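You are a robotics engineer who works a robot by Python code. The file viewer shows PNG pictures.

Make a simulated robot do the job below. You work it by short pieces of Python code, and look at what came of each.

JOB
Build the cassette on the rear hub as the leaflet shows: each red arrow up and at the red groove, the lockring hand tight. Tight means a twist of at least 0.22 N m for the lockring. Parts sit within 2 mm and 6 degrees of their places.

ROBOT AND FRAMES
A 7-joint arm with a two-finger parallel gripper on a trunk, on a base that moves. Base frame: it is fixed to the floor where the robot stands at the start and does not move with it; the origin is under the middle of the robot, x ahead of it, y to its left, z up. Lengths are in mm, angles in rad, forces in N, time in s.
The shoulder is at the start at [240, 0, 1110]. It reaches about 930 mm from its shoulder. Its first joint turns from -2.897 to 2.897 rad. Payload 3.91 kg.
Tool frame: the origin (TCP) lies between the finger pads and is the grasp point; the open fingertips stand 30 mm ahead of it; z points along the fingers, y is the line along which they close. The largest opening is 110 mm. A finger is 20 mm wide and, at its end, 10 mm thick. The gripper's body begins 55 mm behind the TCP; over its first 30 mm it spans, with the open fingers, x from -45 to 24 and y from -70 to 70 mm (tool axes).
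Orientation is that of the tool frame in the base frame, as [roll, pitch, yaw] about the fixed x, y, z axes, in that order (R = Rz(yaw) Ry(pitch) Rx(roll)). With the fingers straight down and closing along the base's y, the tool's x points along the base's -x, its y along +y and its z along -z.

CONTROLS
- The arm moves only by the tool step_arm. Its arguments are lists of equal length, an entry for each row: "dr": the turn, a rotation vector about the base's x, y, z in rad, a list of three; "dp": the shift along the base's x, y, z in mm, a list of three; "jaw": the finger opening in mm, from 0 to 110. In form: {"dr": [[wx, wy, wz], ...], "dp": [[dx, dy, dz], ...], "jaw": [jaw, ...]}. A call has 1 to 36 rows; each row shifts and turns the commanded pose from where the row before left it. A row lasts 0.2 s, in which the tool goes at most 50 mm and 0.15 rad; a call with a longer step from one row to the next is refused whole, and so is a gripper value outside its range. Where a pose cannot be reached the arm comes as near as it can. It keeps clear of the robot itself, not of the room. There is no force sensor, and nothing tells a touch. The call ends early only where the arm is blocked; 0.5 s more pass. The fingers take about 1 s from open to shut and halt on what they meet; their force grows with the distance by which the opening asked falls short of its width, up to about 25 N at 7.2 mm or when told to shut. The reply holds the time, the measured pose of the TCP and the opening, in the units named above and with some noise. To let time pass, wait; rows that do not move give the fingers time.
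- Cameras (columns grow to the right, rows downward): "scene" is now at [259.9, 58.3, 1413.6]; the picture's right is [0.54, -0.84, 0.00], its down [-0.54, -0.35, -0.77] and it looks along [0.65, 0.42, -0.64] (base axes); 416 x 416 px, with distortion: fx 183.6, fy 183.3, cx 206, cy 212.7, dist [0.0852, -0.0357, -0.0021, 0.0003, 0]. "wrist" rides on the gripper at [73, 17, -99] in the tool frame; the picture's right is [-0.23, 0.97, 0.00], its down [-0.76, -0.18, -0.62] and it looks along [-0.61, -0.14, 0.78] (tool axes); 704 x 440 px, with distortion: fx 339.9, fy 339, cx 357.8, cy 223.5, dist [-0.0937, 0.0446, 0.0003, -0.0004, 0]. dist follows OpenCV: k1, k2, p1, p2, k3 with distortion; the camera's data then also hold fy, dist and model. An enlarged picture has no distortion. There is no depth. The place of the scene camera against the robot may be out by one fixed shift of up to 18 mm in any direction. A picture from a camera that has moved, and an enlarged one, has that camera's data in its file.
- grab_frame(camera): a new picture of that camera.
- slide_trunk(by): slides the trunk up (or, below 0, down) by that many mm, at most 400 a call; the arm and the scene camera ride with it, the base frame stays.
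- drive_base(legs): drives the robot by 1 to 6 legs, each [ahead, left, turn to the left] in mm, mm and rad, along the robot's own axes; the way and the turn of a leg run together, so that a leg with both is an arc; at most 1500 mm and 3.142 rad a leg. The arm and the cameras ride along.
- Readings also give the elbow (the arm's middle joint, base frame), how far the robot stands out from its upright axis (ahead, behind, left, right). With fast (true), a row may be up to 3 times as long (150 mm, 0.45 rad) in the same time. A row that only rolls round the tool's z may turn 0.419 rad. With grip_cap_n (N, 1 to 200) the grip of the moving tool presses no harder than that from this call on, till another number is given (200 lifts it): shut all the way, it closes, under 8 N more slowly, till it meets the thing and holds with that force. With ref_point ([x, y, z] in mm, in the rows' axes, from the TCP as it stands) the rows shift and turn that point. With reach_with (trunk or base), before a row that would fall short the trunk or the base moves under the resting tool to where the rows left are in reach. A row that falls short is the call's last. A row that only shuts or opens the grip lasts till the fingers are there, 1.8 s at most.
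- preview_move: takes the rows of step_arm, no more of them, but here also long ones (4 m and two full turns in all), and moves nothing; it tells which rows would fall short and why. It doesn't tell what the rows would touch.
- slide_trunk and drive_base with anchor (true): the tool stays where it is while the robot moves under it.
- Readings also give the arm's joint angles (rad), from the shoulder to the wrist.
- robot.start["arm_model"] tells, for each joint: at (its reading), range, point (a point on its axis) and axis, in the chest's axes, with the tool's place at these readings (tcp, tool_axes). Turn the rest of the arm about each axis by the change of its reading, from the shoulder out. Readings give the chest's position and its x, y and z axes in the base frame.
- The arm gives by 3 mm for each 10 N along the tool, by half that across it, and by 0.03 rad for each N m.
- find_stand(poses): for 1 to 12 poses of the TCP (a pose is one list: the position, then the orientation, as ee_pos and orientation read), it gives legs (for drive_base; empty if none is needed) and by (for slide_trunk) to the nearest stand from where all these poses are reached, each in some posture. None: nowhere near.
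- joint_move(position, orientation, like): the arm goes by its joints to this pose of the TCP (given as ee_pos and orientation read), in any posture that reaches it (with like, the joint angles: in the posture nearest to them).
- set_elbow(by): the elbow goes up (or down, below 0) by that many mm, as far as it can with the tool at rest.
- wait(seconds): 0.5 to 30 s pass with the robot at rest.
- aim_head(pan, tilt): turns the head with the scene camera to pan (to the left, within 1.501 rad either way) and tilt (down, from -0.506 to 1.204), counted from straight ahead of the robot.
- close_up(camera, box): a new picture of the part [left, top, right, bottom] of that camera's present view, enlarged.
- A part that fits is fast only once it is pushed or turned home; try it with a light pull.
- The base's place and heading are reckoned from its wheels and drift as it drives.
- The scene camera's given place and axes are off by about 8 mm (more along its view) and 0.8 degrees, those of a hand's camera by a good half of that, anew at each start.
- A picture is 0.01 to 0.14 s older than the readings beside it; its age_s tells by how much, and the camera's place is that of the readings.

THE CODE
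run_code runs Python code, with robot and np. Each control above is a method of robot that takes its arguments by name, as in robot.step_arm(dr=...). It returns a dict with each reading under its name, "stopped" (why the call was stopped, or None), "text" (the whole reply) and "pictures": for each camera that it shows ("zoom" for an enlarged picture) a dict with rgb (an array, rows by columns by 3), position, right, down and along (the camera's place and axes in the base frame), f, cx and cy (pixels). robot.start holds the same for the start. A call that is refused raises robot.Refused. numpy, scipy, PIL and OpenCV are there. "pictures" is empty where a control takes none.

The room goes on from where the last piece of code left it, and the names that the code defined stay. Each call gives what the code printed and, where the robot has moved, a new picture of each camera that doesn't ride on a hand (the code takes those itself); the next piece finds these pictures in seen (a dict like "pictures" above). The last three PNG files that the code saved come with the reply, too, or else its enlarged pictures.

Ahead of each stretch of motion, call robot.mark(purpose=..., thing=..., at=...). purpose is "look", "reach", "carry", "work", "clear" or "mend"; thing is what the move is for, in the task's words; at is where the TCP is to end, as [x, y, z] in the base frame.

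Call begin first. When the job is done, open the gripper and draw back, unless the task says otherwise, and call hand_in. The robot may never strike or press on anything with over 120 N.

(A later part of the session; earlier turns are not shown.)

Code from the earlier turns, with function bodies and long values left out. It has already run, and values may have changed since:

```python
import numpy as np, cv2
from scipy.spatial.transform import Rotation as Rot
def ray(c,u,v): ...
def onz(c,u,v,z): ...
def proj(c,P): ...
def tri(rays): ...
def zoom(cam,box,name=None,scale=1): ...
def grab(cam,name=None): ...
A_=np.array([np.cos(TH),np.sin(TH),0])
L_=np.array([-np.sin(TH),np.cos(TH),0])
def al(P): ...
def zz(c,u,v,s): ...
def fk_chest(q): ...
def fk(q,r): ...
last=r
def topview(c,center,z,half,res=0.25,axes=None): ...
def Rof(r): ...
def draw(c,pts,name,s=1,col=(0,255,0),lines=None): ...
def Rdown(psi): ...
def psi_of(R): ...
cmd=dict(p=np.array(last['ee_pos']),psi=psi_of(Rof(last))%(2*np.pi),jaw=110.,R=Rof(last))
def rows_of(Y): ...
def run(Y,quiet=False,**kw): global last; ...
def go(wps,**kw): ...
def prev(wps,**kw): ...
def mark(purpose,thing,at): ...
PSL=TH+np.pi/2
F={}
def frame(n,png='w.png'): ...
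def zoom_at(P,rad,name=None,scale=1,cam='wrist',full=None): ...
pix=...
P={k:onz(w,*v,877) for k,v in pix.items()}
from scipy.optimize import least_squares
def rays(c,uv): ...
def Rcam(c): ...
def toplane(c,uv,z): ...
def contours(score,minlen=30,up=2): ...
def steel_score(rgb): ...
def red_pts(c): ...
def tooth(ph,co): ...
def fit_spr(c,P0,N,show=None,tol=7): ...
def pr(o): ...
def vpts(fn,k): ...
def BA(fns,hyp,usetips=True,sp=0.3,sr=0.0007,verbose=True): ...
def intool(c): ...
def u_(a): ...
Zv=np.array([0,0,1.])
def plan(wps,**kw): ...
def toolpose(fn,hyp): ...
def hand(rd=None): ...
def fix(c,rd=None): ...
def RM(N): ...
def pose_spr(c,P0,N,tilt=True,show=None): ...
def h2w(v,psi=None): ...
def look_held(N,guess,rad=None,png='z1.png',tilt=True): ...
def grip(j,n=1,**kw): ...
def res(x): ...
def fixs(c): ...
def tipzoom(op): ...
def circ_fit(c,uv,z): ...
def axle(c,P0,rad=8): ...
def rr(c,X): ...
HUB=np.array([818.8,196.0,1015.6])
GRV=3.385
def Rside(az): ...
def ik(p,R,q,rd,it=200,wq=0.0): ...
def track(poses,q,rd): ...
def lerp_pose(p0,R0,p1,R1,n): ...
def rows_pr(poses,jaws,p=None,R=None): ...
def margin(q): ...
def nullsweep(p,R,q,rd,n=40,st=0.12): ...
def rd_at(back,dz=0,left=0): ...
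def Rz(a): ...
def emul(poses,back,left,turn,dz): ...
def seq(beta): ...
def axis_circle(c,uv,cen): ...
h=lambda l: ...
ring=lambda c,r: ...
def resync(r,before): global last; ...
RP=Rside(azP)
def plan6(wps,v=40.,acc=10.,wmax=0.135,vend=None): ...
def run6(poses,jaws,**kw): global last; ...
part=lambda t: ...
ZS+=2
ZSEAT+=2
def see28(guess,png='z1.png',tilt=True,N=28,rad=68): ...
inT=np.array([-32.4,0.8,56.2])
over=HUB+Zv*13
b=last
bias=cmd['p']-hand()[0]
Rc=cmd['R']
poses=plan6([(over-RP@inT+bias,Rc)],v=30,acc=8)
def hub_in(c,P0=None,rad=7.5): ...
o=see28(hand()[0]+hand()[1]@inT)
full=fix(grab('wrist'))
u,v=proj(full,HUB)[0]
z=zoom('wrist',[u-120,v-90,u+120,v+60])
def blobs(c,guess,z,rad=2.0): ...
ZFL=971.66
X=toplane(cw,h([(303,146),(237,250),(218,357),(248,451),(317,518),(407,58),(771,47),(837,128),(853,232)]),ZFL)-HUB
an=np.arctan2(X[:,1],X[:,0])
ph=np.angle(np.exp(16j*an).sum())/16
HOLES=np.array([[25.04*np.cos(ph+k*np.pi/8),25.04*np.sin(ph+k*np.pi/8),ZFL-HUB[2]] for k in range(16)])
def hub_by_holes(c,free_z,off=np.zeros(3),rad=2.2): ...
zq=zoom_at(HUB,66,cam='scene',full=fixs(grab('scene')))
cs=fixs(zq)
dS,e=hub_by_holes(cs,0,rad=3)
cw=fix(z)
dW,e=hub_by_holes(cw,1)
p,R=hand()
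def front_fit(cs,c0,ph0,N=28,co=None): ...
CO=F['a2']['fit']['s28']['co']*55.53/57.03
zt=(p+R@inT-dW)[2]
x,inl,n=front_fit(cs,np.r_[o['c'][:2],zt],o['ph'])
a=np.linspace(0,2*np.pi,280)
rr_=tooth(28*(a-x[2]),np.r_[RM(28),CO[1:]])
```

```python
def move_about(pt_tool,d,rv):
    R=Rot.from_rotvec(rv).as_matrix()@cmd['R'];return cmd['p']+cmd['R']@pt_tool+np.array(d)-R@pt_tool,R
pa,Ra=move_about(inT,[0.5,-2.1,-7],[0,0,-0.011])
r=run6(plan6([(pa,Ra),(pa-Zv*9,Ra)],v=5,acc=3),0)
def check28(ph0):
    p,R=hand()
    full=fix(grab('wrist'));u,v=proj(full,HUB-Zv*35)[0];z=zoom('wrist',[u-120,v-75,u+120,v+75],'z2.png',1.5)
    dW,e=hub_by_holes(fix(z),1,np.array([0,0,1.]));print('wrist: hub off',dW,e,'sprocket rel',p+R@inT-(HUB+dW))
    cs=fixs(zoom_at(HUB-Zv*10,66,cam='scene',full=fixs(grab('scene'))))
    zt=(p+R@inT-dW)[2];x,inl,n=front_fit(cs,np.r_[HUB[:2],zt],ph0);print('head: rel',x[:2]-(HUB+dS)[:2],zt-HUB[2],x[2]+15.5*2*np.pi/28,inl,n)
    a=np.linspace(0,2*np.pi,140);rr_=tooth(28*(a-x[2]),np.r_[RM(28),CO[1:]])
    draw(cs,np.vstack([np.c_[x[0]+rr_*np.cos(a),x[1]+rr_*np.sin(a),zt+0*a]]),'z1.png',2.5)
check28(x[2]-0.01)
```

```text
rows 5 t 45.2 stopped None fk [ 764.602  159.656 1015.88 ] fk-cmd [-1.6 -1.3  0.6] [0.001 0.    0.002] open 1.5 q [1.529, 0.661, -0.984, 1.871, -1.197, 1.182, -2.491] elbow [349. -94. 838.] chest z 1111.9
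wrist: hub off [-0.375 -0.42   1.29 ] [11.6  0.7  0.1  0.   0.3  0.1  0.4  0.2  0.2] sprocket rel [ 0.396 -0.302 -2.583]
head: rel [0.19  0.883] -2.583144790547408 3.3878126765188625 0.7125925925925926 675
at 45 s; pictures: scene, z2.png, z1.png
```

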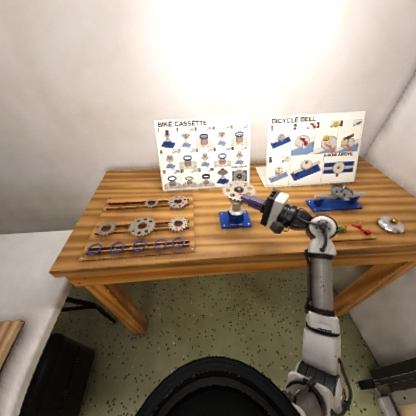

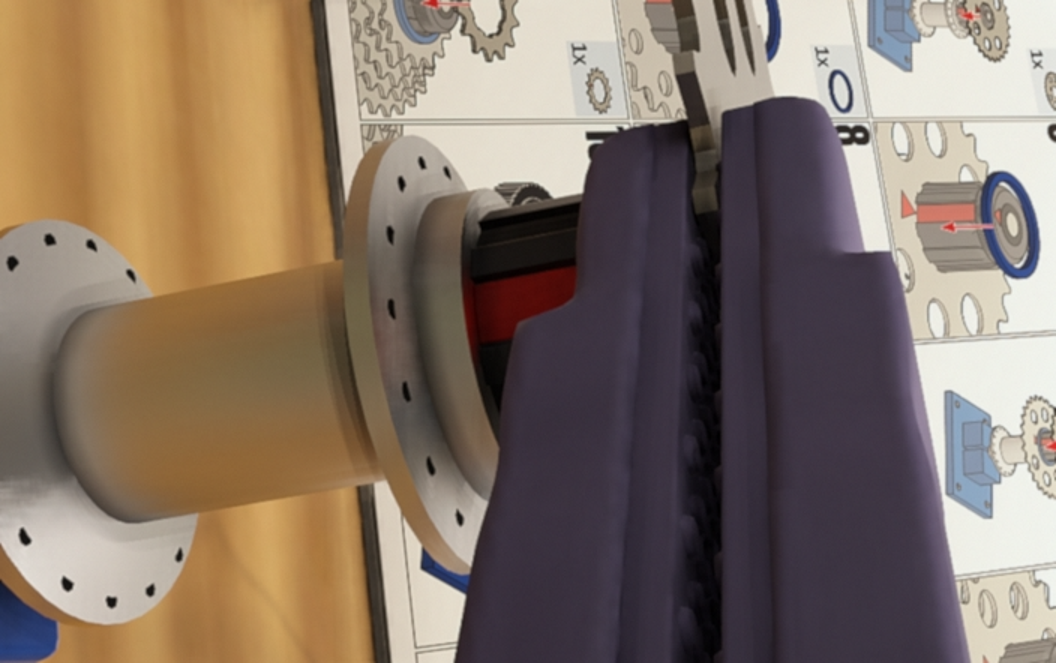

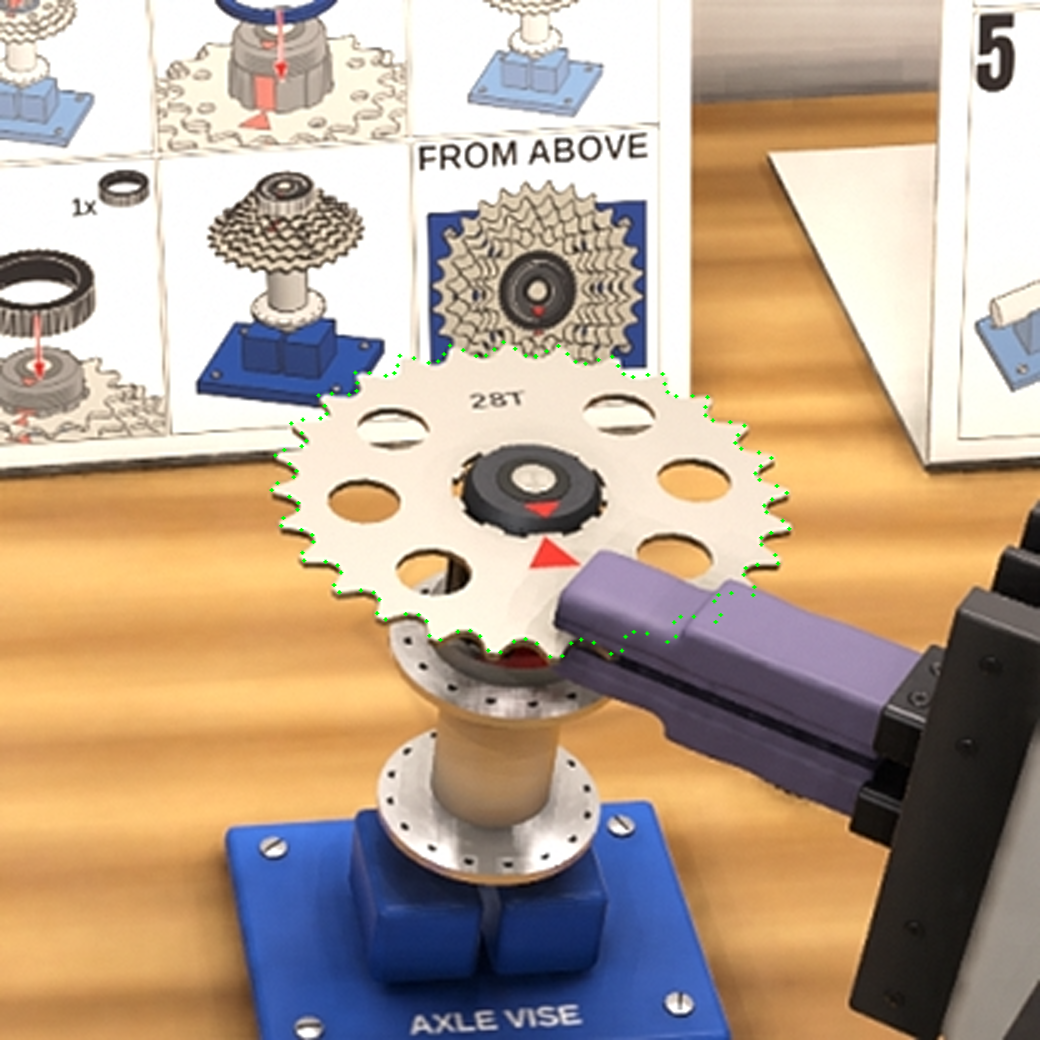

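```python
pa,Ra=move_about(inT,[-0.2,-0.6,-3],[0,0,-0.005])
r=run6(plan6([(pa,Ra),(pa-Zv*10,Ra)],v=4,acc=3),0)
check28(x[2]-0.015)
```

```text
rows 4 t 46.3 stopped None fk [ 764.14   160.996 1002.757] fk-cmd [-1.7  0.4  0.5] [ 0.003 -0.002 -0.004] open 1.5 q [1.541, 0.63, -0.997, 1.869, -1.211, 1.187, -2.515] elbow [348. -86. 831.] chest z 1111.9
wrist: hub off [-0.462  0.461  1.115] [12.5  0.6  0.1  0.2  0.1  0.1] sprocket rel [  0.374  -0.388 -15.33 ]
head: rel [-0.116  0.475] -15.329851678764157 3.3770648199518623 0.7963246554364471 653
at 46 s; pictures: scene, z2.png, z1.png
```

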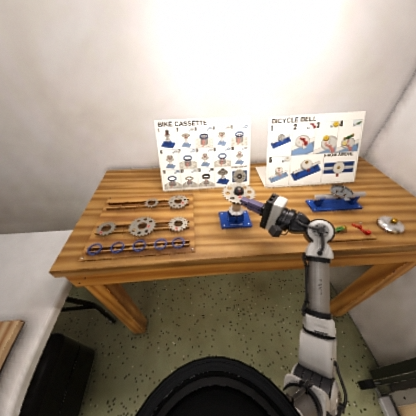

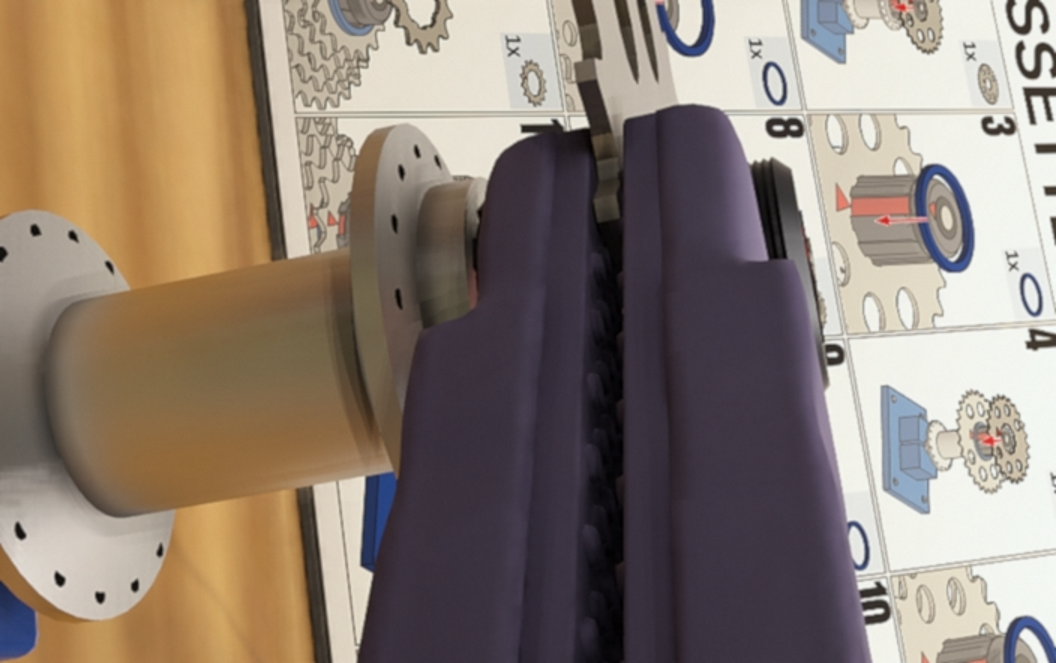

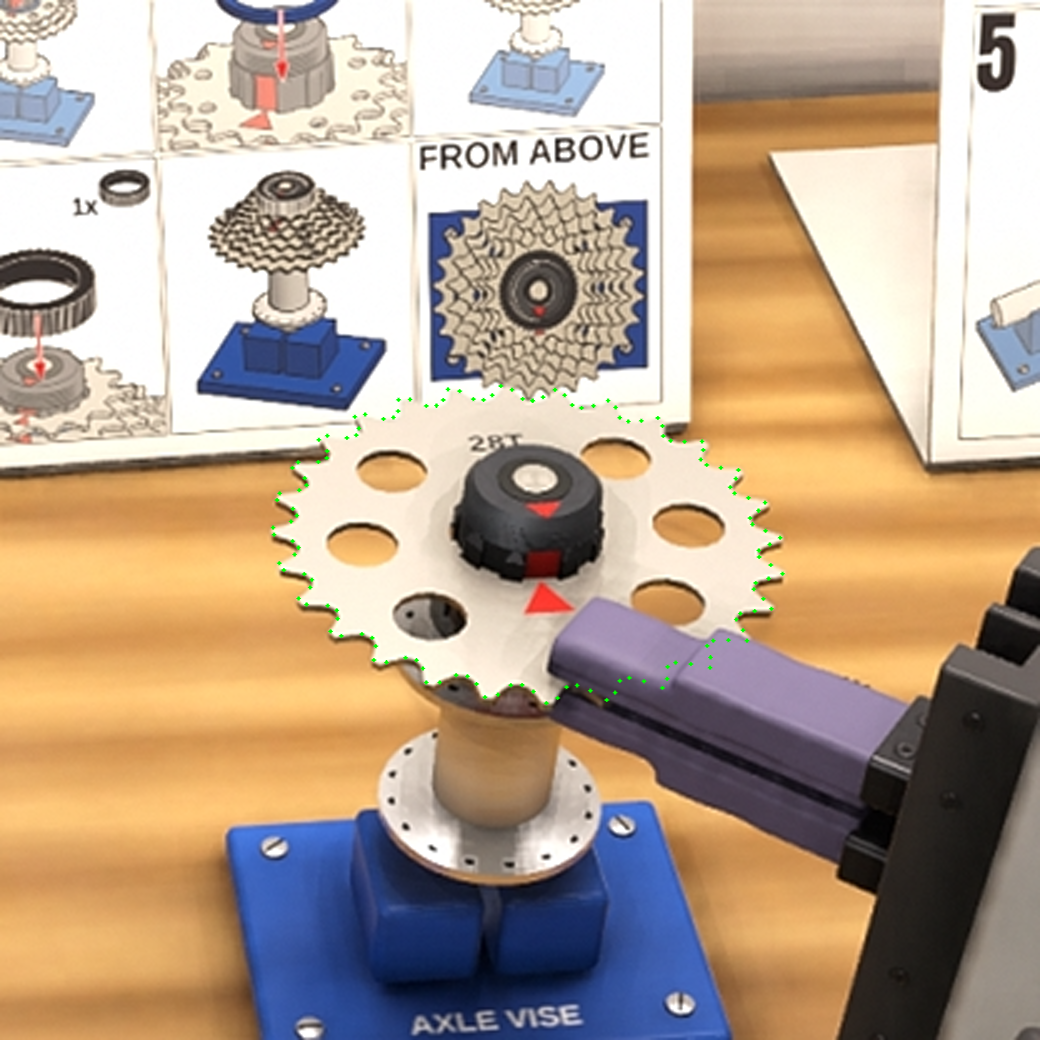

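```python
r=run6(plan6([(cmd['p']+[0,-0.2,-22.4],cmd['R'])],v=6,acc=3),0)
p,R=hand()
cs=fixs(zoom_at(HUB-Zv*30,66,cam='scene',full=fixs(grab('scene'))))
o=pose_spr(cs,np.r_[HUB[:2],980.5],28,True,show='z1.png');print(o,p+R@inT-[0,0,1.1])
full=fix(grab('wrist'));u,v=proj(full,HUB-Zv*35)[0];z=zoom('wrist',[u-120,v-95,u+120,v+55],'z2.png',1.5)
```

```text
rows 5 t 47.6 stopped None fk [764.168 160.422 980.243] fk-cmd [-1.7 -0.   0.3] [ 0.005 -0.004 -0.002] open 1.5 q [1.552, 0.59, -1.011, 1.845, -1.222, 1.21, -2.566] elbow [341. -71. 822.] chest z 1111.9
{'c': array([820.856, 195.45 , 979.266]), 'ph': np.float64(-0.10579383836941522), 'n': array([-0.003,  0.004,  1.   ]), 'rms': np.float64(0.1418866067211949), 'npts': 878, 'inl': 0.6606851549755302, 'arrow': np.float64(3.5967975033614126), 'arr_raw': np.float64(3.6019438050590975)} [818.668 195.607 979.916]
at 48 s; pictures: scene, z1.png, z2.png
```

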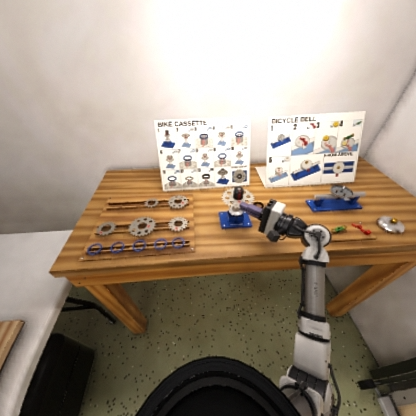

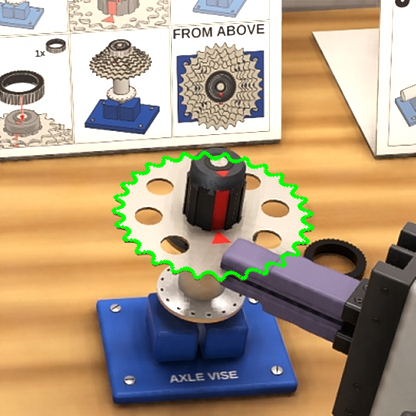

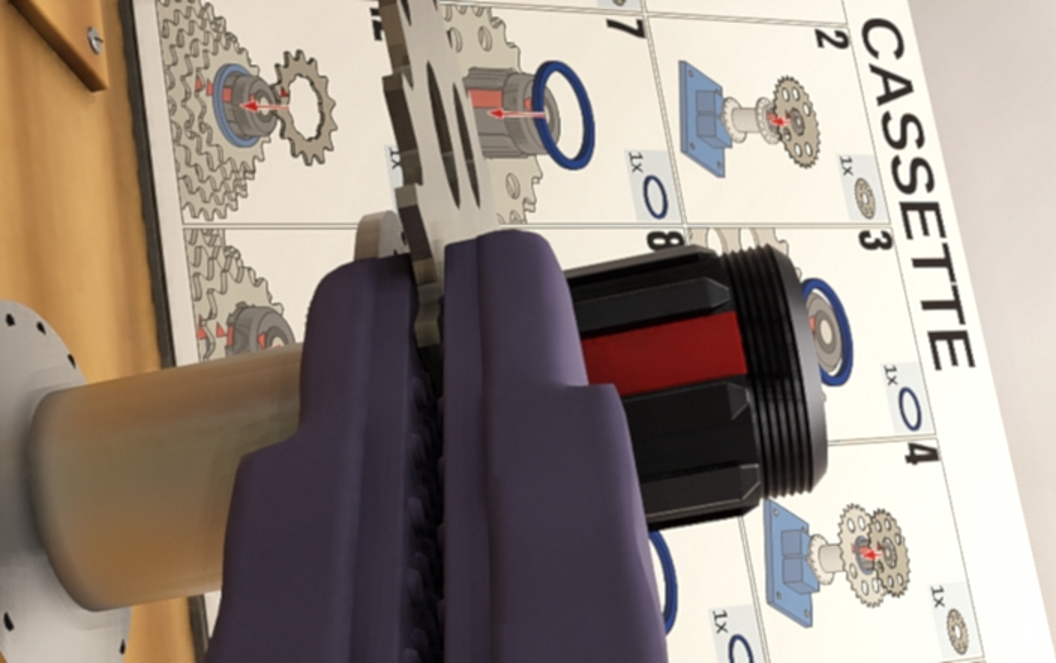

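```python
def blue_score(rgb):
    im=cv2.GaussianBlur(rgb.astype(np.float32),(0,0),0.7);R,G,B=im[...,0],im[...,1],im[...,2]
    return ((B-0.5*(R+G))/(B+G+R+30)-0.11)
def ring_res(O,d,c,ro,ri,t,n=None):
    "silhouette distance of rays to a ring whose top centre is c"
    n=Zv if n is None else n
    def rad(cc):
        X=O+d*(((cc-O)@n)/(d@n))[:,None];return np.linalg.norm(X-cc,axis=1)
    rs=np.array([rad(c-n*t*s) for s in(0,.25,.5,.75,1)])
    eo=rs.min(0)-ro;ei=rs.max(0)-ri
    return np.where(np.abs(eo)<np.abs(ei),eo,ei)
RO,RI,TS=22.0,17.9,3.2
def fit_ring(c,P0,free='xy',show=None,dims=None,score=blue_score,tol=5):
    ro,ri,t=dims or (RO,RI,TS)
    uv=contours(score(c['rgb']),15);d=rays(c,uv)@Rcam(c).T;O=np.array(c['position'],float)
    x=np.r_[P0,ro,ri,t,0,0];idx=[0,1]+([2] if 'z' in free else [])+([3,4] if 'r' in free else [])+([5] if 't' in free else [])+([6,7] if 'n' in free else [])
    nn=lambda x:np.array([x[6],x[7],1])/np.linalg.norm([x[6],x[7],1])
    k=np.abs(ring_res(O,d,x[:3],ro,ri,t))<tol;d=d[k];uv=uv[k]
    def res(y,ii):
        xx=x.copy();xx[ii]=y;return ring_res(O,d,xx[:3],*xx[3:6],nn(xx))
    best=None
    for dx,dy in[(0,0),(2.5,0),(-2.5,0),(0,2.5),(0,-2.5)]:
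        s=least_squares(res,x[:2]+[dx,dy],args=([0,1],),loss='cauchy',f_scale=0.5)
        if best is None or s.cost<best.cost: best=s
    x[:2]=best.x
    for fs in(0.4,0.12): s=least_squares(res,x[idx],args=(idx,),loss='cauchy',f_scale=fs,x_scale='jac');x[idx]=s.x
    if show:
        a=np.linspace(0,2*np.pi,50);n=nn(x);e1=np.cross([0,1,0],n);e1/=np.linalg.norm(e1);e2=np.cross(n,e1)
        draw(c,np.vstack([x[:3]-n*dz+r*(np.outer(np.cos(a),e1)+np.outer(np.sin(a),e2)) for r in x[3:5] for dz in(0,x[5])]),show,1.5)
    return dict(c=x[:3].round(2),dims=x[3:6].round(2),n=nn(x).round(3),inl=round(float(np.mean(np.abs(s.fun)<0.25)),2),npts=len(d))
for k in('r1','r2','r3','r4','r5'):
    c=fix(F['a1']['z'][k],F['a1']['read']);g0=onz(fix(F['a1']['full'],F['a1']['read']),*pix[k],ZS+1)
    o=fit_ring(c,np.r_[g0[:2],ZS+1.3],'rt',show='z1.png' if k=='r4' else None);print(k,o);P[k]=o['c']
    if k in('r1','r2','r3'): print('   ',fit_ring(fix(F['a2']['z'][k],F['a2']['read']),P[k],'rt'))
```

```text
r1 {'c': array([596.49, 656.08, 881.49]), 'dims': array([21.41, 17.68,  0.43]), 'n': array([0., 0., 1.]), 'inl': 0.98, 'npts': 2839}
    {'c': array([597.34, 655.56, 881.49]), 'dims': array([21.37, 17.48,  2.34]), 'n': array([0., 0., 1.]), 'inl': 0.65, 'npts': 2339}
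r2 {'c': array([613.48, 586.12, 881.49]), 'dims': array([21.24, 17.86,  2.59]), 'n': array([0., 0., 1.]), 'inl': 0.91, 'npts': 2467}
    {'c': array([614.21, 585.77, 881.49]), 'dims': array([21.46, 17.46,  2.34]), 'n': array([0., 0., 1.]), 'inl': 0.71, 'npts': 3032}
r3 {'c': array([630.42, 516.2 , 881.49]), 'dims': array([21.28, 17.93,  2.81]), 'n': array([0., 0., 1.]), 'inl': 0.82, 'npts': 2163}
    {'c': array([631.11, 515.95, 881.49]), 'dims': array([21.49, 17.42,  2.4 ]), 'n': array([0., 0., 1.]), 'inl': 0.71, 'npts': 2417}
r4 {'c': array([647.36, 446.29, 881.49]), 'dims': array([21.29, 17.99,  3.04]), 'n': array([0., 0., 1.]), 'inl': 0.75, 'npts': 1909}
r5 {'c': array([661.94, 387.26, 881.49]), 'dims': array([21.29, 17.89,  2.84]), 'n': array([0., 0., 1.]), 'inl': 0.78, 'npts': 1706}
at 48 s; pictures: z1.png
```

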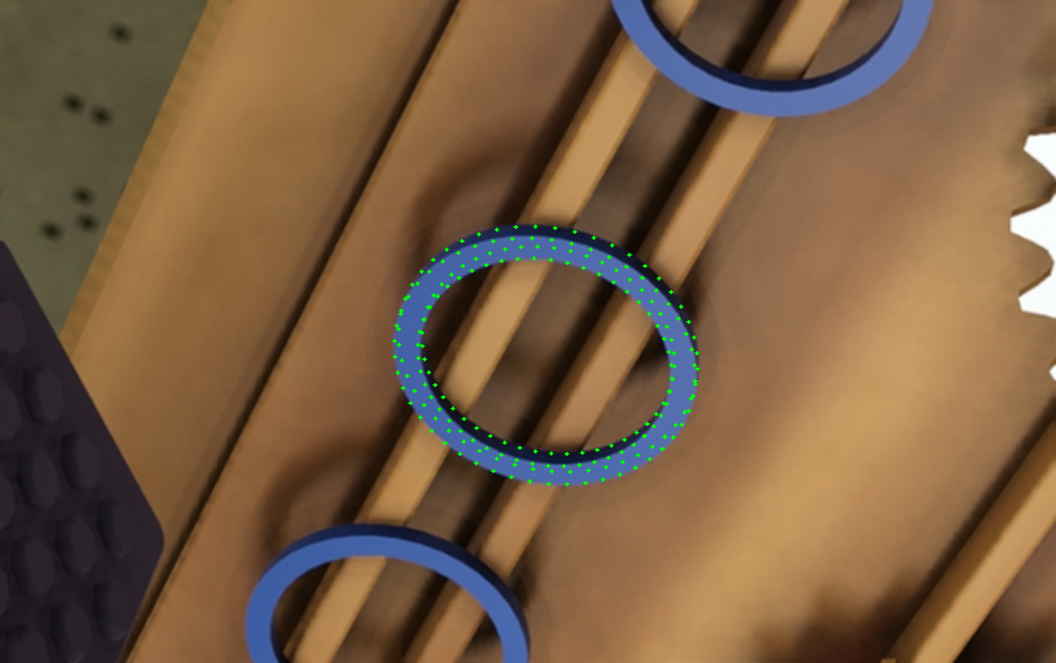

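```python
RO,RI,TS=21.4,17.8,3.1
bias=np.array([1.5,1.3,0.5])
p0=cmd['p'].copy();R0=cmd['R'];RV=Rdown(PSL)
part=lambda t:Rot.from_rotvec(t*Rot.from_matrix(RV@R0.T).as_rotvec()).as_matrix()@R0
pre=P['r5']+Zv*(30+14)+bias
poses=[(p0,R0)]+plan6([(p0-42*R0[:,2]-8*A_,R0),(725*A_-50*L_+Zv*1005,part(0.25)),(730*A_+90*L_+Zv*1010,part(0.75)),(pre+Zv*35-8*L_,RV),(pre,RV)],v=40,acc=10,vend=9)
jaws=[20]*8+[58]*(len(poses)-8)
print(len(poses),robot.preview_move(**rows_pr(poses,jaws))['text'])
def handpts(op):
    o=op/2
    f=[[x,s*y,z] for s in(-1,1) for x in(-10,10) for y,z in[(o,30),(o+10,30),(o+15,8),(o,0),(o+15,-30),(o+15,-55)]]
    b=[[x,y,z] for x in(-45,-10,24) for y in(-70,-35,0,35,70) for z in(-55,-85,-110)]
    return np.array(f+b+[[95,17,-85],[95,17,-130],[73,40,-85],[73,-6,-85]],float)
tr=track(poses,last['joint angles'],last)
for (p,R),j,(q,ok) in zip(poses,jaws,tr):
    W=(p-bias)+handpts(j)@R.T;rr_=np.linalg.norm((W-HUB)[:,:2],axis=1)
    d1=np.hypot(np.maximum(0,rr_-59),np.abs(W[:,2]-979.6)).min();d2=np.hypot(np.maximum(0,rr_-30),np.maximum(0,W[:,2]-1018)).min()
    print(al(p).round(),round(d1),round(d2),round(W[:,2].min()),ok,q.round(2),al(fk(q,last)[2][3]).round())
```

```text
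20 every row is in reach
[782. -30. 980.] 10 5 910 True [ 1.55  0.59 -1.01  1.84 -1.22  1.21 -2.57] [341. -73. 824.]
[775. -37. 980.] 10 13 910 True [ 1.57  0.59 -1.01  1.84 -1.21  1.23 -2.57] [337. -73. 824.]
[761. -51. 980.] 10 32 910 True [ 1.6   0.59 -1.    1.84 -1.19  1.27 -2.58] [329. -73. 823.]
[740. -60. 983.] 27 54 914 True [ 1.67  0.58 -1.    1.88 -1.2   1.31 -2.53] [315. -72. 821.]
[733. -57. 992.] 33 57 928 True [ 1.71  0.63 -1.03  1.97 -1.3   1.3  -2.36] [306. -86. 832.]
[ 729.  -54. 1000.] 37 58 942 True [ 1.72  0.7  -1.06  2.03 -1.38  1.29 -2.2 ] [ 299. -104.  847.]
[ 725.  -50. 1005.] 40 59 954 True [ 1.73  0.77 -1.07  2.09 -1.45  1.31 -2.04] [ 295. -122.  866.]
[ 722.  -42. 1006.] 40 59 964 True [ 1.73  0.84 -1.1   2.14 -1.52  1.33 -1.88] [ 294. -139.  885.]
[ 721.  -27. 1008.] 39 46 957 True [ 1.7   0.92 -1.12  2.19 -1.59  1.36 -1.7 ] [ 300. -156.  908.]
[ 722.   -7. 1008.] 35 44 958 True [ 1.65  1.01 -1.14  2.23 -1.65  1.4  -1.52] [ 314. -172.  934.]
[ 724.   18. 1009.] 34 48 960 True [ 1.57  1.11 -1.15  2.26 -1.69  1.45 -1.33] [ 339. -185.  964.]
[ 727.   44. 1010.] 39 59 962 True [ 1.48  1.2  -1.16  2.27 -1.71  1.52 -1.14] [ 372. -193.  995.]
[ 729.   72. 1010.] 51 76 964 True [ 1.37  1.29 -1.18  2.25 -1.7   1.59 -0.96] [ 411. -192. 1026.]
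[ 731.  101. 1009.] 69 81 967 True [ 1.25  1.37 -1.19  2.22 -1.66  1.67 -0.8 ] [ 451. -182. 1053.]
[ 733.  132. 1003.] 92 91 964 True [ 1.12  1.43 -1.23  2.17 -1.62  1.73 -0.65] [ 492. -163. 1073.]
[735. 166. 991.] 104 111 956 True [ 0.99  1.47 -1.28  2.1  -1.58  1.78 -0.52] [ 532. -136. 1086.]
[737. 197. 973.] 116 134 942 True [ 0.88  1.48 -1.33  2.03 -1.56  1.81 -0.43] [ 561. -110. 1088.]
[738. 212. 952.] 122 148 921 True [ 0.85  1.46 -1.38  2.02 -1.59  1.79 -0.4 ] [ 570.  -99. 1079.]
[738. 215. 935.] 123 151 904 True [ 0.84  1.44 -1.41  2.02 -1.62  1.77 -0.39] [ 570.  -98. 1070.]
[738. 216. 926.] 123 152 895 True [ 0.84  1.43 -1.43  2.03 -1.64  1.76 -0.39] [ 570.  -97. 1066.]
at 48 s; pictures: scene
```

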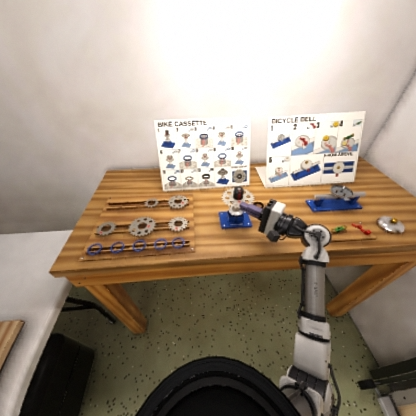

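```python
mark('clear','28T sprocket',poses[3][0])
r=run6(poses[:1],20)
mark('reach','first spacer',P['r5']+Zv*23.4)
r=run6(poses[1:],jaws[1:])
cmd['psi']=PSL
cs=fixs(zoom_at(HUB-Zv*30,66,cam='scene',full=fixs(grab('scene'))))
o=pose_spr(cs,np.r_[HUB[:2],980.5],28,True,show='z1.png');print(o)
def look_ring(guess,free='z',png='z2.png',rad=30):
    full=intool(grab('wrist'));z=zoom_at(guess,rad,full=full)
    o=fit_ring(intool(z),np.array(guess,float),free,show=png);print(o);return o
o=look_ring([0,0,-44],'z');look_ring([0,0,-44],'rt',None);print(hand()[0]+h2w(o['c']),P['r5'])
```

```text
rows 1 t 48.4 stopped None fk [763.759 159.096 980.377] fk-cmd [-2.1 -1.3  0.5] [ 0.005 -0.004 -0.002] open 19.9 q [1.555, 0.59, -1.011, 1.845, -1.22, 1.211, -2.566] elbow [339. -73. 821.] chest z 1111.9
rows 19 t 52.6 stopped None fk [661.541 387.846 923.125] fk-cmd [-1.9 -0.7 -2.9] [-0.002 -0.002 -0.002] open 57.5 q [0.859, 1.555, -1.504, 2.033, -1.559, 1.639, -0.382] elbow [ 568. -104. 1105.] chest z 1106.9
{'c': array([835.571, 208.078, 970.775]), 'ph': np.float64(0.02561472576168364), 'n': array([-0.001,  0.   ,  1.   ]), 'rms': np.float64(0.22037617026164427), 'npts': 145, 'inl': 0.17268041237113402}
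{'c': array([ -1.1 ,   0.18, -42.98]), 'dims': array([21.4, 17.8,  3.1]), 'n': array([0., 0., 1.]), 'inl': 0.7, 'npts': 3474}
{'c': array([ -1.53,   0.32, -44.  ]), 'dims': array([21.61, 17.89,  0.98]), 'n': array([0., 0., 1.]), 'inl': 0.82, 'npts': 3438}
[661.634 386.735 880.145] [661.94 387.26 881.49]
at 53 s; pictures: scene, z1.png, z2.png
```

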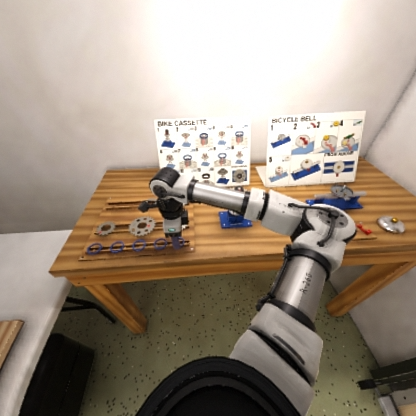

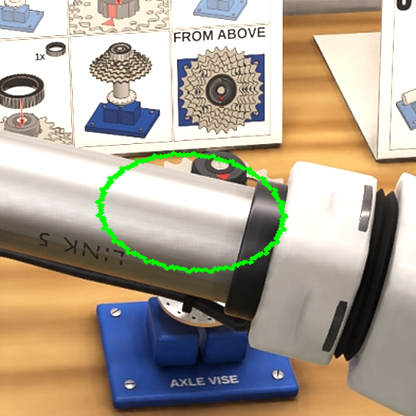

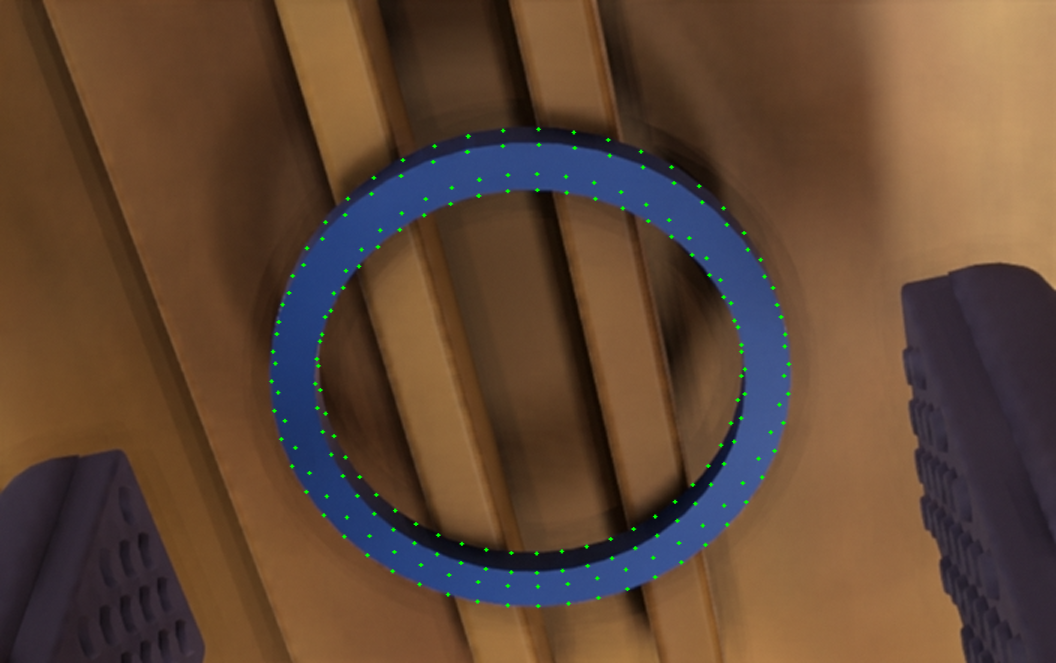

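```python
def bluetop(rgb):
    im=cv2.GaussianBlur(rgb.astype(np.float32),(0,0),0.7);R,G,B=im[...,0],im[...,1],im[...,2]
    d=B-0.5*(R+G);m=(d/(B+G+R+30)>0.11)&(B>50)
    ref=np.percentile(d[m],60) if m.any() else 50
    return (d-0.42*ref)/ref
for k in('r2','r3','r4','r5'):
    print(k,fit_ring(fix(F['a1']['z'][k],F['a1']['read']),P[k],'r',dims=(RO,RI,0),score=bluetop))
z=zoom_at([0,0,-43],30,full=intool(grab('wrist')))
for zz_ in(-42,-43): print(fit_ring(intool(z),np.array([0,0,zz_]),'r',dims=(RO,RI,0),score=bluetop,show='z2.png'))
p,R=hand();c=fix(grab('wrist'))
z18=zoom_at(P['s18'],48,full=c);print(pose_spr(fix(z18),P['s18'],18,False),P['s18'])
```

```text
r2 {'c': array([613.36, 586.27, 881.49]), 'dims': array([21.49, 17.61,  0.  ]), 'n': array([0., 0., 1.]), 'inl': 0.91, 'npts': 2469}
r3 {'c': array([630.27, 516.44, 881.49]), 'dims': array([21.54, 17.58,  0.  ]), 'n': array([0., 0., 1.]), 'inl': 0.84, 'npts': 2165}
r4 {'c': array([647.16, 446.65, 881.49]), 'dims': array([21.57, 17.52,  0.  ]), 'n': array([0., 0., 1.]), 'inl': 0.81, 'npts': 1903}
r5 {'c': array([661.73, 387.61, 881.49]), 'dims': array([21.58, 17.47,  0.  ]), 'n': array([0., 0., 1.]), 'inl': 0.8, 'npts': 1702}
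{'c': array([ -0.38,   0.04, -42.  ]), 'dims': array([21.35, 17.56,  0.  ]), 'n': array([0., 0., 1.]), 'inl': 0.99, 'npts': 3394}
{'c': array([ -0.91,   0.16, -43.  ]), 'dims': array([21.5 , 17.68,  0.  ]), 'n': array([0., 0., 1.]), 'inl': 0.99, 'npts': 3394}
{'c': array([749.185, 411.056, 879.3  ]), 'ph': np.float64(-0.02522599064817692), 'n': array([ 0.001, -0.001,  1.   ]), 'rms': np.float64(0.05462908770882504), 'npts': 2893, 'inl': 0.9126182965299685, 'arrow': np.float64(2.941833737742183), 'arr_raw': np.float64(3.112554371364288)} [749.499 410.844 880.194]
at 53 s; pictures: z2.png
```

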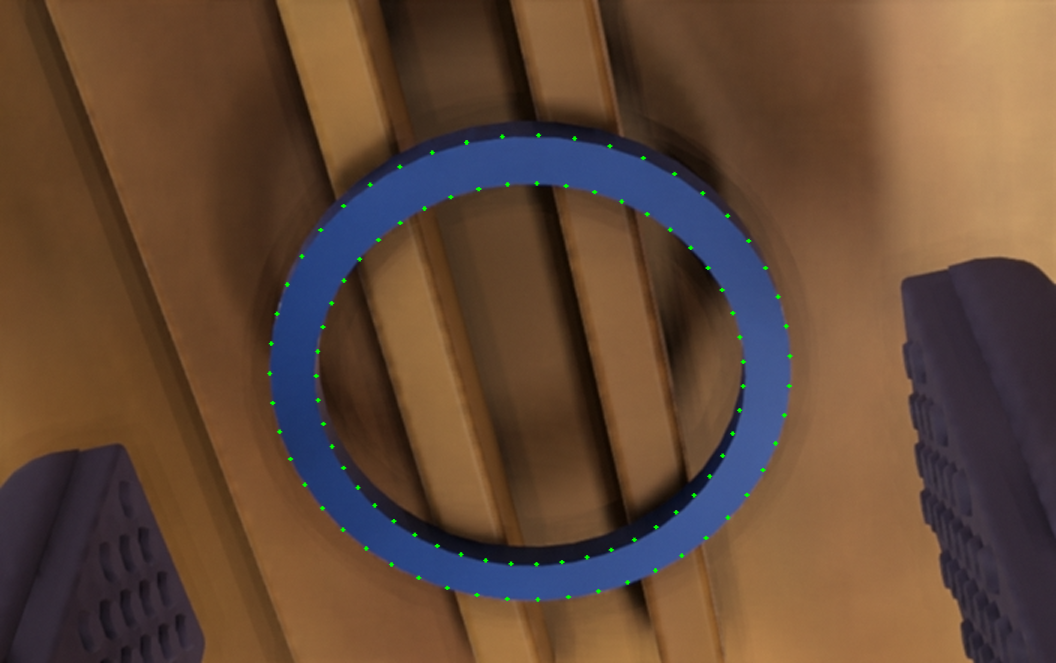

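```python
RO,RI=21.46,17.63
def look_ring(guess,free='z',png='z2.png',rad=30,tol=5):
    full=intool(grab('wrist'));z=zoom_at(guess,rad,full=full)
    o=fit_ring(intool(z),np.array(guess,float),free,show=png,dims=(RO,RI,0),score=bluetop,tol=tol);print(o);return o
o=look_ring([0,0,-42.6])
mark('reach','first spacer',P['r5']+Zv*23.9)
r=go([(cmd['p']+h2w(o['c']-[0,0,-23.9]),cmd['psi'],58)],v=8,acc=5)
r=grip(38)
o=look_ring([0,0,-23.9],'zn')
```

```text
{'c': array([ -0.73,   0.13, -42.67]), 'dims': array([21.46, 17.63,  0.  ]), 'n': array([0., 0., 1.]), 'inl': 0.99, 'npts': 3413}
rows 4 t 53.7 stopped None pos [660.8, 387.1, 906.7] err [-2.7 -0.7 -0.5] [-0.002 -0.002 -0.002] open 57.5 q [0.864, 1.534, -1.541, 2.039, -1.592, 1.616, -0.382] chest z 1106.9
rows 1 t 54.7 stopped None pos [660.8, 387.1, 906.7] err [-2.7 -0.7 -0.5] [-0.002 -0.002 -0.001] open 42.2 q [0.864, 1.534, -1.541, 2.039, -1.592, 1.616, -0.382] chest z 1106.9
{'c': array([ -0.22,   0.28, -24.87]), 'dims': array([21.46, 17.63,  0.  ]), 'n': array([0.006, 0.011, 1.   ]), 'inl': 0.81, 'npts': 3521}
at 55 s; pictures: scene, z2.png
```

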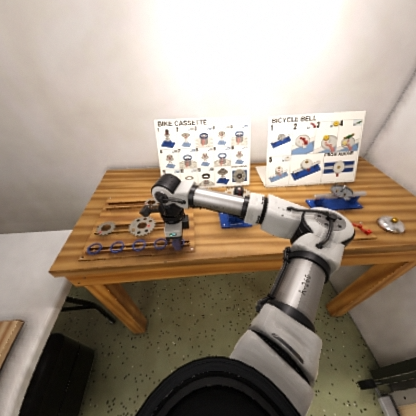

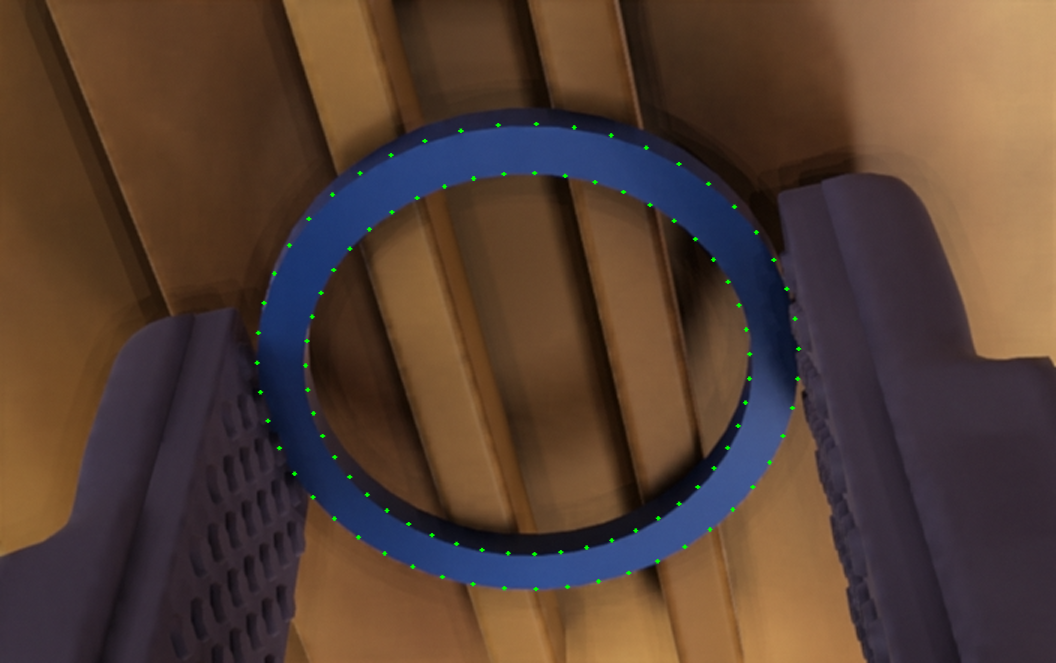

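```python
def carry_to_hub(thing,psi,jaw,hc,zfinal,above=13,v=40):
    bias=cmd['p']-hand()[0];bias[2]=1.0
    T=HUB-h2w([hc[0],hc[1],0],psi)+Zv*(30+above)+bias
    mark('carry',thing,np.r_[(T-bias)[:2],zfinal])
    p0=cmd['p'].copy();d=T-p0;D=np.linalg.norm(d[:2]);ps0=cmd['psi']
    f1=min(0.25,25/D);f2=max(0.45,1-125/D)
    wps=[(p0+np.r_[d[:2]*0.02,22],ps0,jaw),(np.r_[p0[:2]+d[:2]*f2,T[2]+2],ps0+(psi-ps0)*min(1,f2+0.25),jaw),(np.r_[p0[:2]+d[:2]*(1-22/D),T[2]+7],psi,jaw),(T,psi,jaw)]
    Y=plan(wps,v=v,acc=9,vend=8);Y[:,4]=jaw
    t=robot.preview_move(**rows_of(Y))['text']
    if 'every row' not in t: print(t);return None
    return run(Y)
def hub_rel(N,ztop,png='z1.png'):
    "hub top in the hand frame, from the top sprocket on it and from the axle end"
    p,R=hand();g=Rz(-cmd['psi'])@(HUB-p)
    full=intool(grab('wrist'))
    gs=g+Zv*(ztop-HUB[2])
    z=zoom_at(gs,RM(N)+9,full=full);o=pose_spr(intool(z),gs,N,True,show=png)
    st=2*np.pi/N;ar=GRV-psi_of(R);ar=o['ph']+(np.round((ar-o['ph'])/st-.5)+.5)*st
    print('stack',N,'c',o['c'].round(2),'n',o['n'].round(3),'inl %.2f'%o['inl'],'world',(p+R@Rdown(0).T@o['c']).round(2),'arrow %.3f'%((ar+psi_of(R))%(2*np.pi)),'| hub guess',g.round(2))
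    z=zoom_at(g,22,full=full);c=intool(z)
    zt=o['c'][2]+HUB[2]+0.7-ztop
    try:
        a,ra=circ_fit(c,axle(c,np.r_[o['c'][:2],zt],7),zt);print('axle',a.round(2),round(ra,2))
    except Exception as e: a=None;print('no axle',e)
    return o,a,z
hc=o['c'].copy()
r=carry_to_hub('first spacer',PSL,38,hc,980.5+31)
o=look_ring(hc,'zn',tol=2.5)
s,a,z=hub_rel(28,980.5)
```

```text
rows 13 t 57.7 stopped None pos [822.4, 196.6, 1060.8] err [-0.1 -0.6 -0.8] [-0.002 -0.002 -0.001] open 42.2 q [1.038, 1.782, -1.398, 1.464, -1.379, 1.761, -1.094] chest z 1109.3
{'c': array([  0.13,   0.1 , -25.58]), 'dims': array([21.46, 17.63,  0.  ]), 'n': array([0.061, 0.002, 0.998]), 'inl': 0.59, 'npts': 3652}
stack 28 c [  1.     3.01 -79.89] n [-0.003  0.     1.   ] inl 0.82 world [818.38 196.74 980.72] arrow 3.375 | hub guess [  0.03   2.65 -43.01]
axle [  0.96   2.44 -42.09] 4.82
at 58 s; pictures: scene, z2.png, z1.png
```

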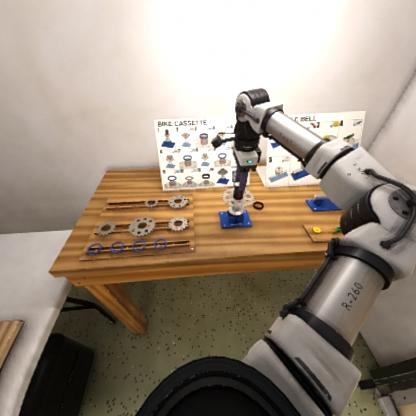

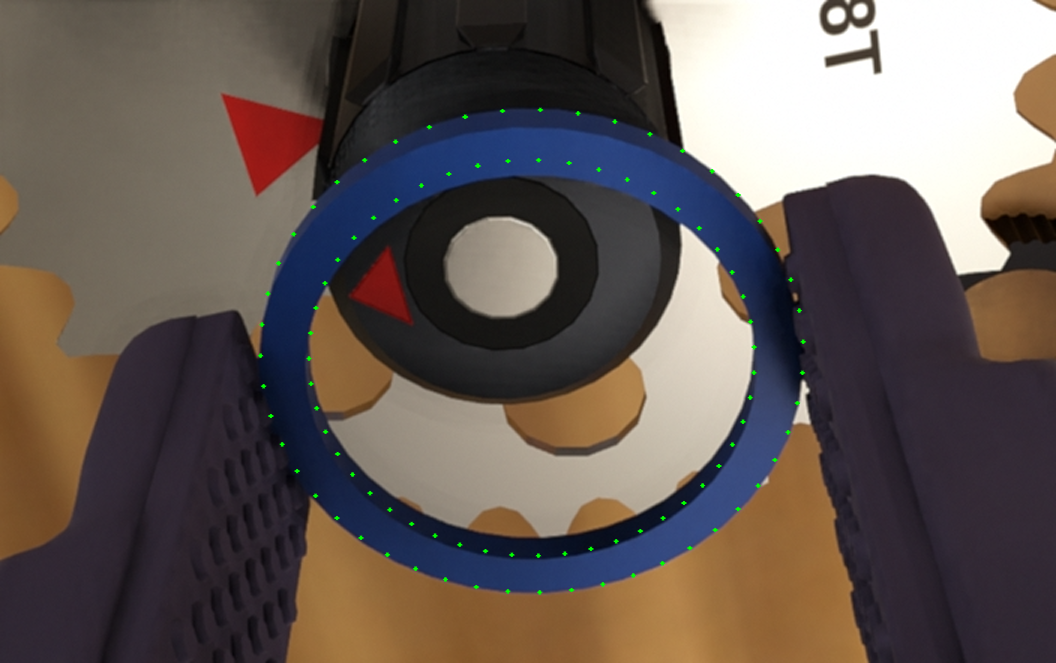

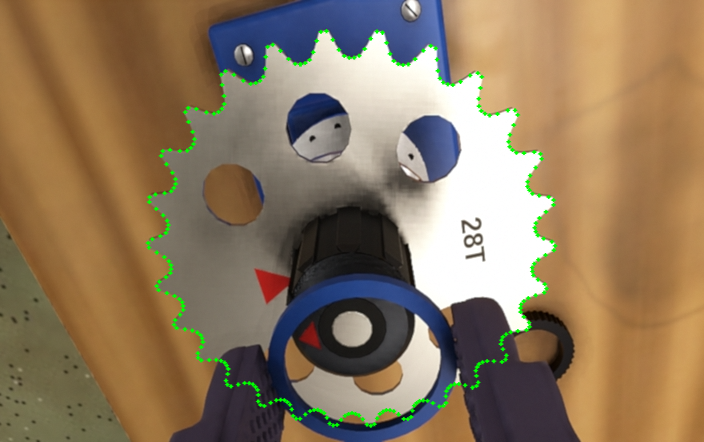

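```python
def bluetop(rgb):
    im=cv2.GaussianBlur(rgb.astype(np.float32),(0,0),0.7);R,G,B=im[...,0],im[...,1],im[...,2]
    d=B-0.5*(R+G);m=(d/(B+G+R+30)>0.11)&(B>50)
    ref=np.percentile(d[m],60) if m.any() else 50
    return (d-0.42*ref)/ref
def look_ring(guess,free='z',png='z2.png',rad=30,tol=5):
    full=intool(grab('wrist'));z=zoom_at(guess,rad,full=full);c=intool(z)
    o=fit_ring(c,np.array(guess,float),free,show=None,dims=(RO,RI,0),score=bluetop,tol=tol)
    # drop the edges that border on a visible side wall and fit again
    uv=contours(bluetop(c['rgb']),15);d=rays(c,uv)@Rcam(c).T;O=np.array(c['position'],float)
    x=np.r_[o['c'],0,0];X=toplane(c,uv,x[2])-x[:3];r=np.linalg.norm(X,axis=1);tw=(O-x[:3])[:2];cs_=X[:,:2]@tw/np.linalg.norm(tw)/r
    k=((np.abs(r-RO)<1.3)&(cs_<0.15))|((np.abs(r-RI)<2.2)&(cs_>-0.15));d=d[k]
    idx=[0,1]+([2] if 'z' in free else [])+([3,4] if 'n' in free else [])
    def res(y):
        xx=x.copy();xx[idx]=y;n=np.r_[xx[3:],1];return ring_res(O,d,xx[:3],RO+0.02,RI+0.02,0,n/np.linalg.norm(n))
    for fs in(0.4,0.1): s=least_squares(res,x[idx],loss='cauchy',f_scale=fs,x_scale='jac');x[idx]=s.x
    o=dict(c=x[:3].round(2),n=x[3:].round(3),inl=round(float(np.mean(np.abs(s.fun)<0.2)),2),npts=len(d));print('ring',o)
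    if png:
        a=np.linspace(0,2*np.pi,50);Q=np.vstack([r*np.c_[np.cos(a),np.sin(a),-x[3]*np.cos(a)-x[4]*np.sin(a)] for r in(RO,RI)])
        draw(c,x[:3]+Q,png,1.5)
    return o
o=look_ring(hc,'zn')
d=np.r_[0.5*(a[:2]+s['c'][:2])*[1,1]-o['c'][:2],0];d[1]=a[1]-o['c'][1];print(d)
p0=cmd['p'].copy()
r=go([(p0+h2w(d)-Zv*8,PSL,38),(p0+h2w(d)-Zv*19,PSL,38)],v=7,acc=4)
o=look_ring(hc,'zn')
s,a,z=hub_rel(28,980.5)
```

```text
ring {'c': array([ -0.68,   0.29, -25.54]), 'n': array([0.002, 0.011]), 'inl': 0.69, 'npts': 1941}
[1.661 2.152 0.   ]
rows 4 t 58.9 stopped None pos [818.5, 195.9, 1041.5] err [-1.5 -2.4 -1.1] [-0.002 -0.002 -0.001] open 42.2 q [1.051, 1.759, -1.417, 1.501, -1.396, 1.735, -1.079] chest z 1109.3
ring {'c': array([ -0.02,   0.2 , -24.33]), 'n': array([-0.014,  0.013]), 'inl': 0.82, 'npts': 1842}
stack 28 c [ -0.8    0.35 -61.4 ] n [-0.002 -0.002  1.   ] inl 0.82 world [817.96 196.45 980.48] arrow 3.374 | hub guess [ -1.56  -0.46 -24.28]
axle [ -0.84  -0.26 -23.6 ] 4.85
at 59 s; pictures: scene, z2.png, z1.png
```

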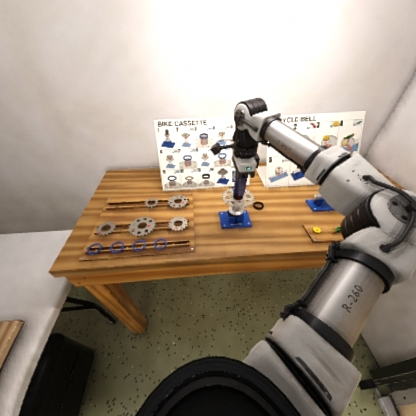

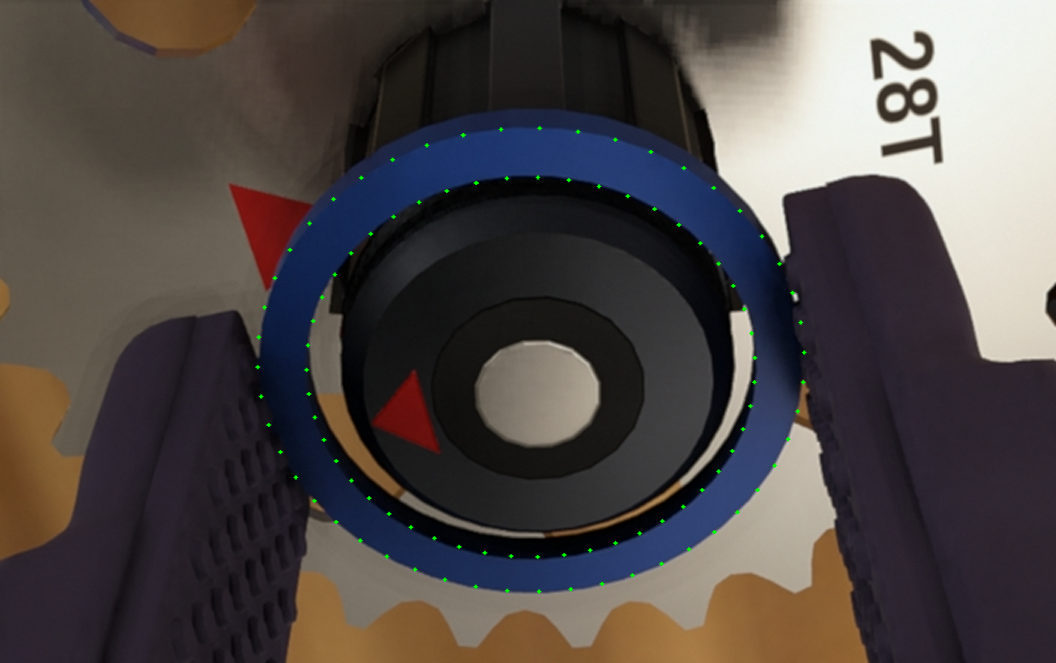

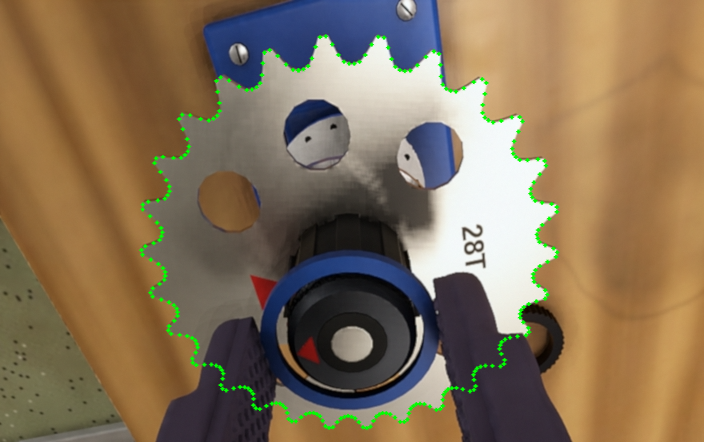

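```python
p0=cmd['p'].copy();d=h2w([-0.55,-0.5,0])
r=go([(p0+d-Zv*3,PSL,38),(p0+d-Zv*30.7,PSL,38)],v=6,acc=3)
o=look_ring(hc,'zn')
s,a,z=hub_rel(28,980.5)
```

```text
rows 7 t 60.6 stopped None pos [818.6, 197.2, 1010.6] err [-2.  -0.7 -1.3] [-0.002 -0.002 -0.001] open 42.2 q [1.058, 1.719, -1.452, 1.527, -1.429, 1.693, -1.07] chest z 1109.3
ring {'c': array([  2.24,  -0.96, -18.1 ]), 'n': array([0.08 , 0.119]), 'inl': 0.75, 'npts': 1004}
stack 28 c [ -0.96   0.98 -30.61] n [-0.003 -0.002  1.   ] inl 0.89 world [818.23 196.68 980.45] arrow 3.374 | hub guess [-1.83  0.54  6.53]
axle [-1.08  0.45  7.19] 5.0
at 61 s; pictures: scene, z2.png, z1.png
```

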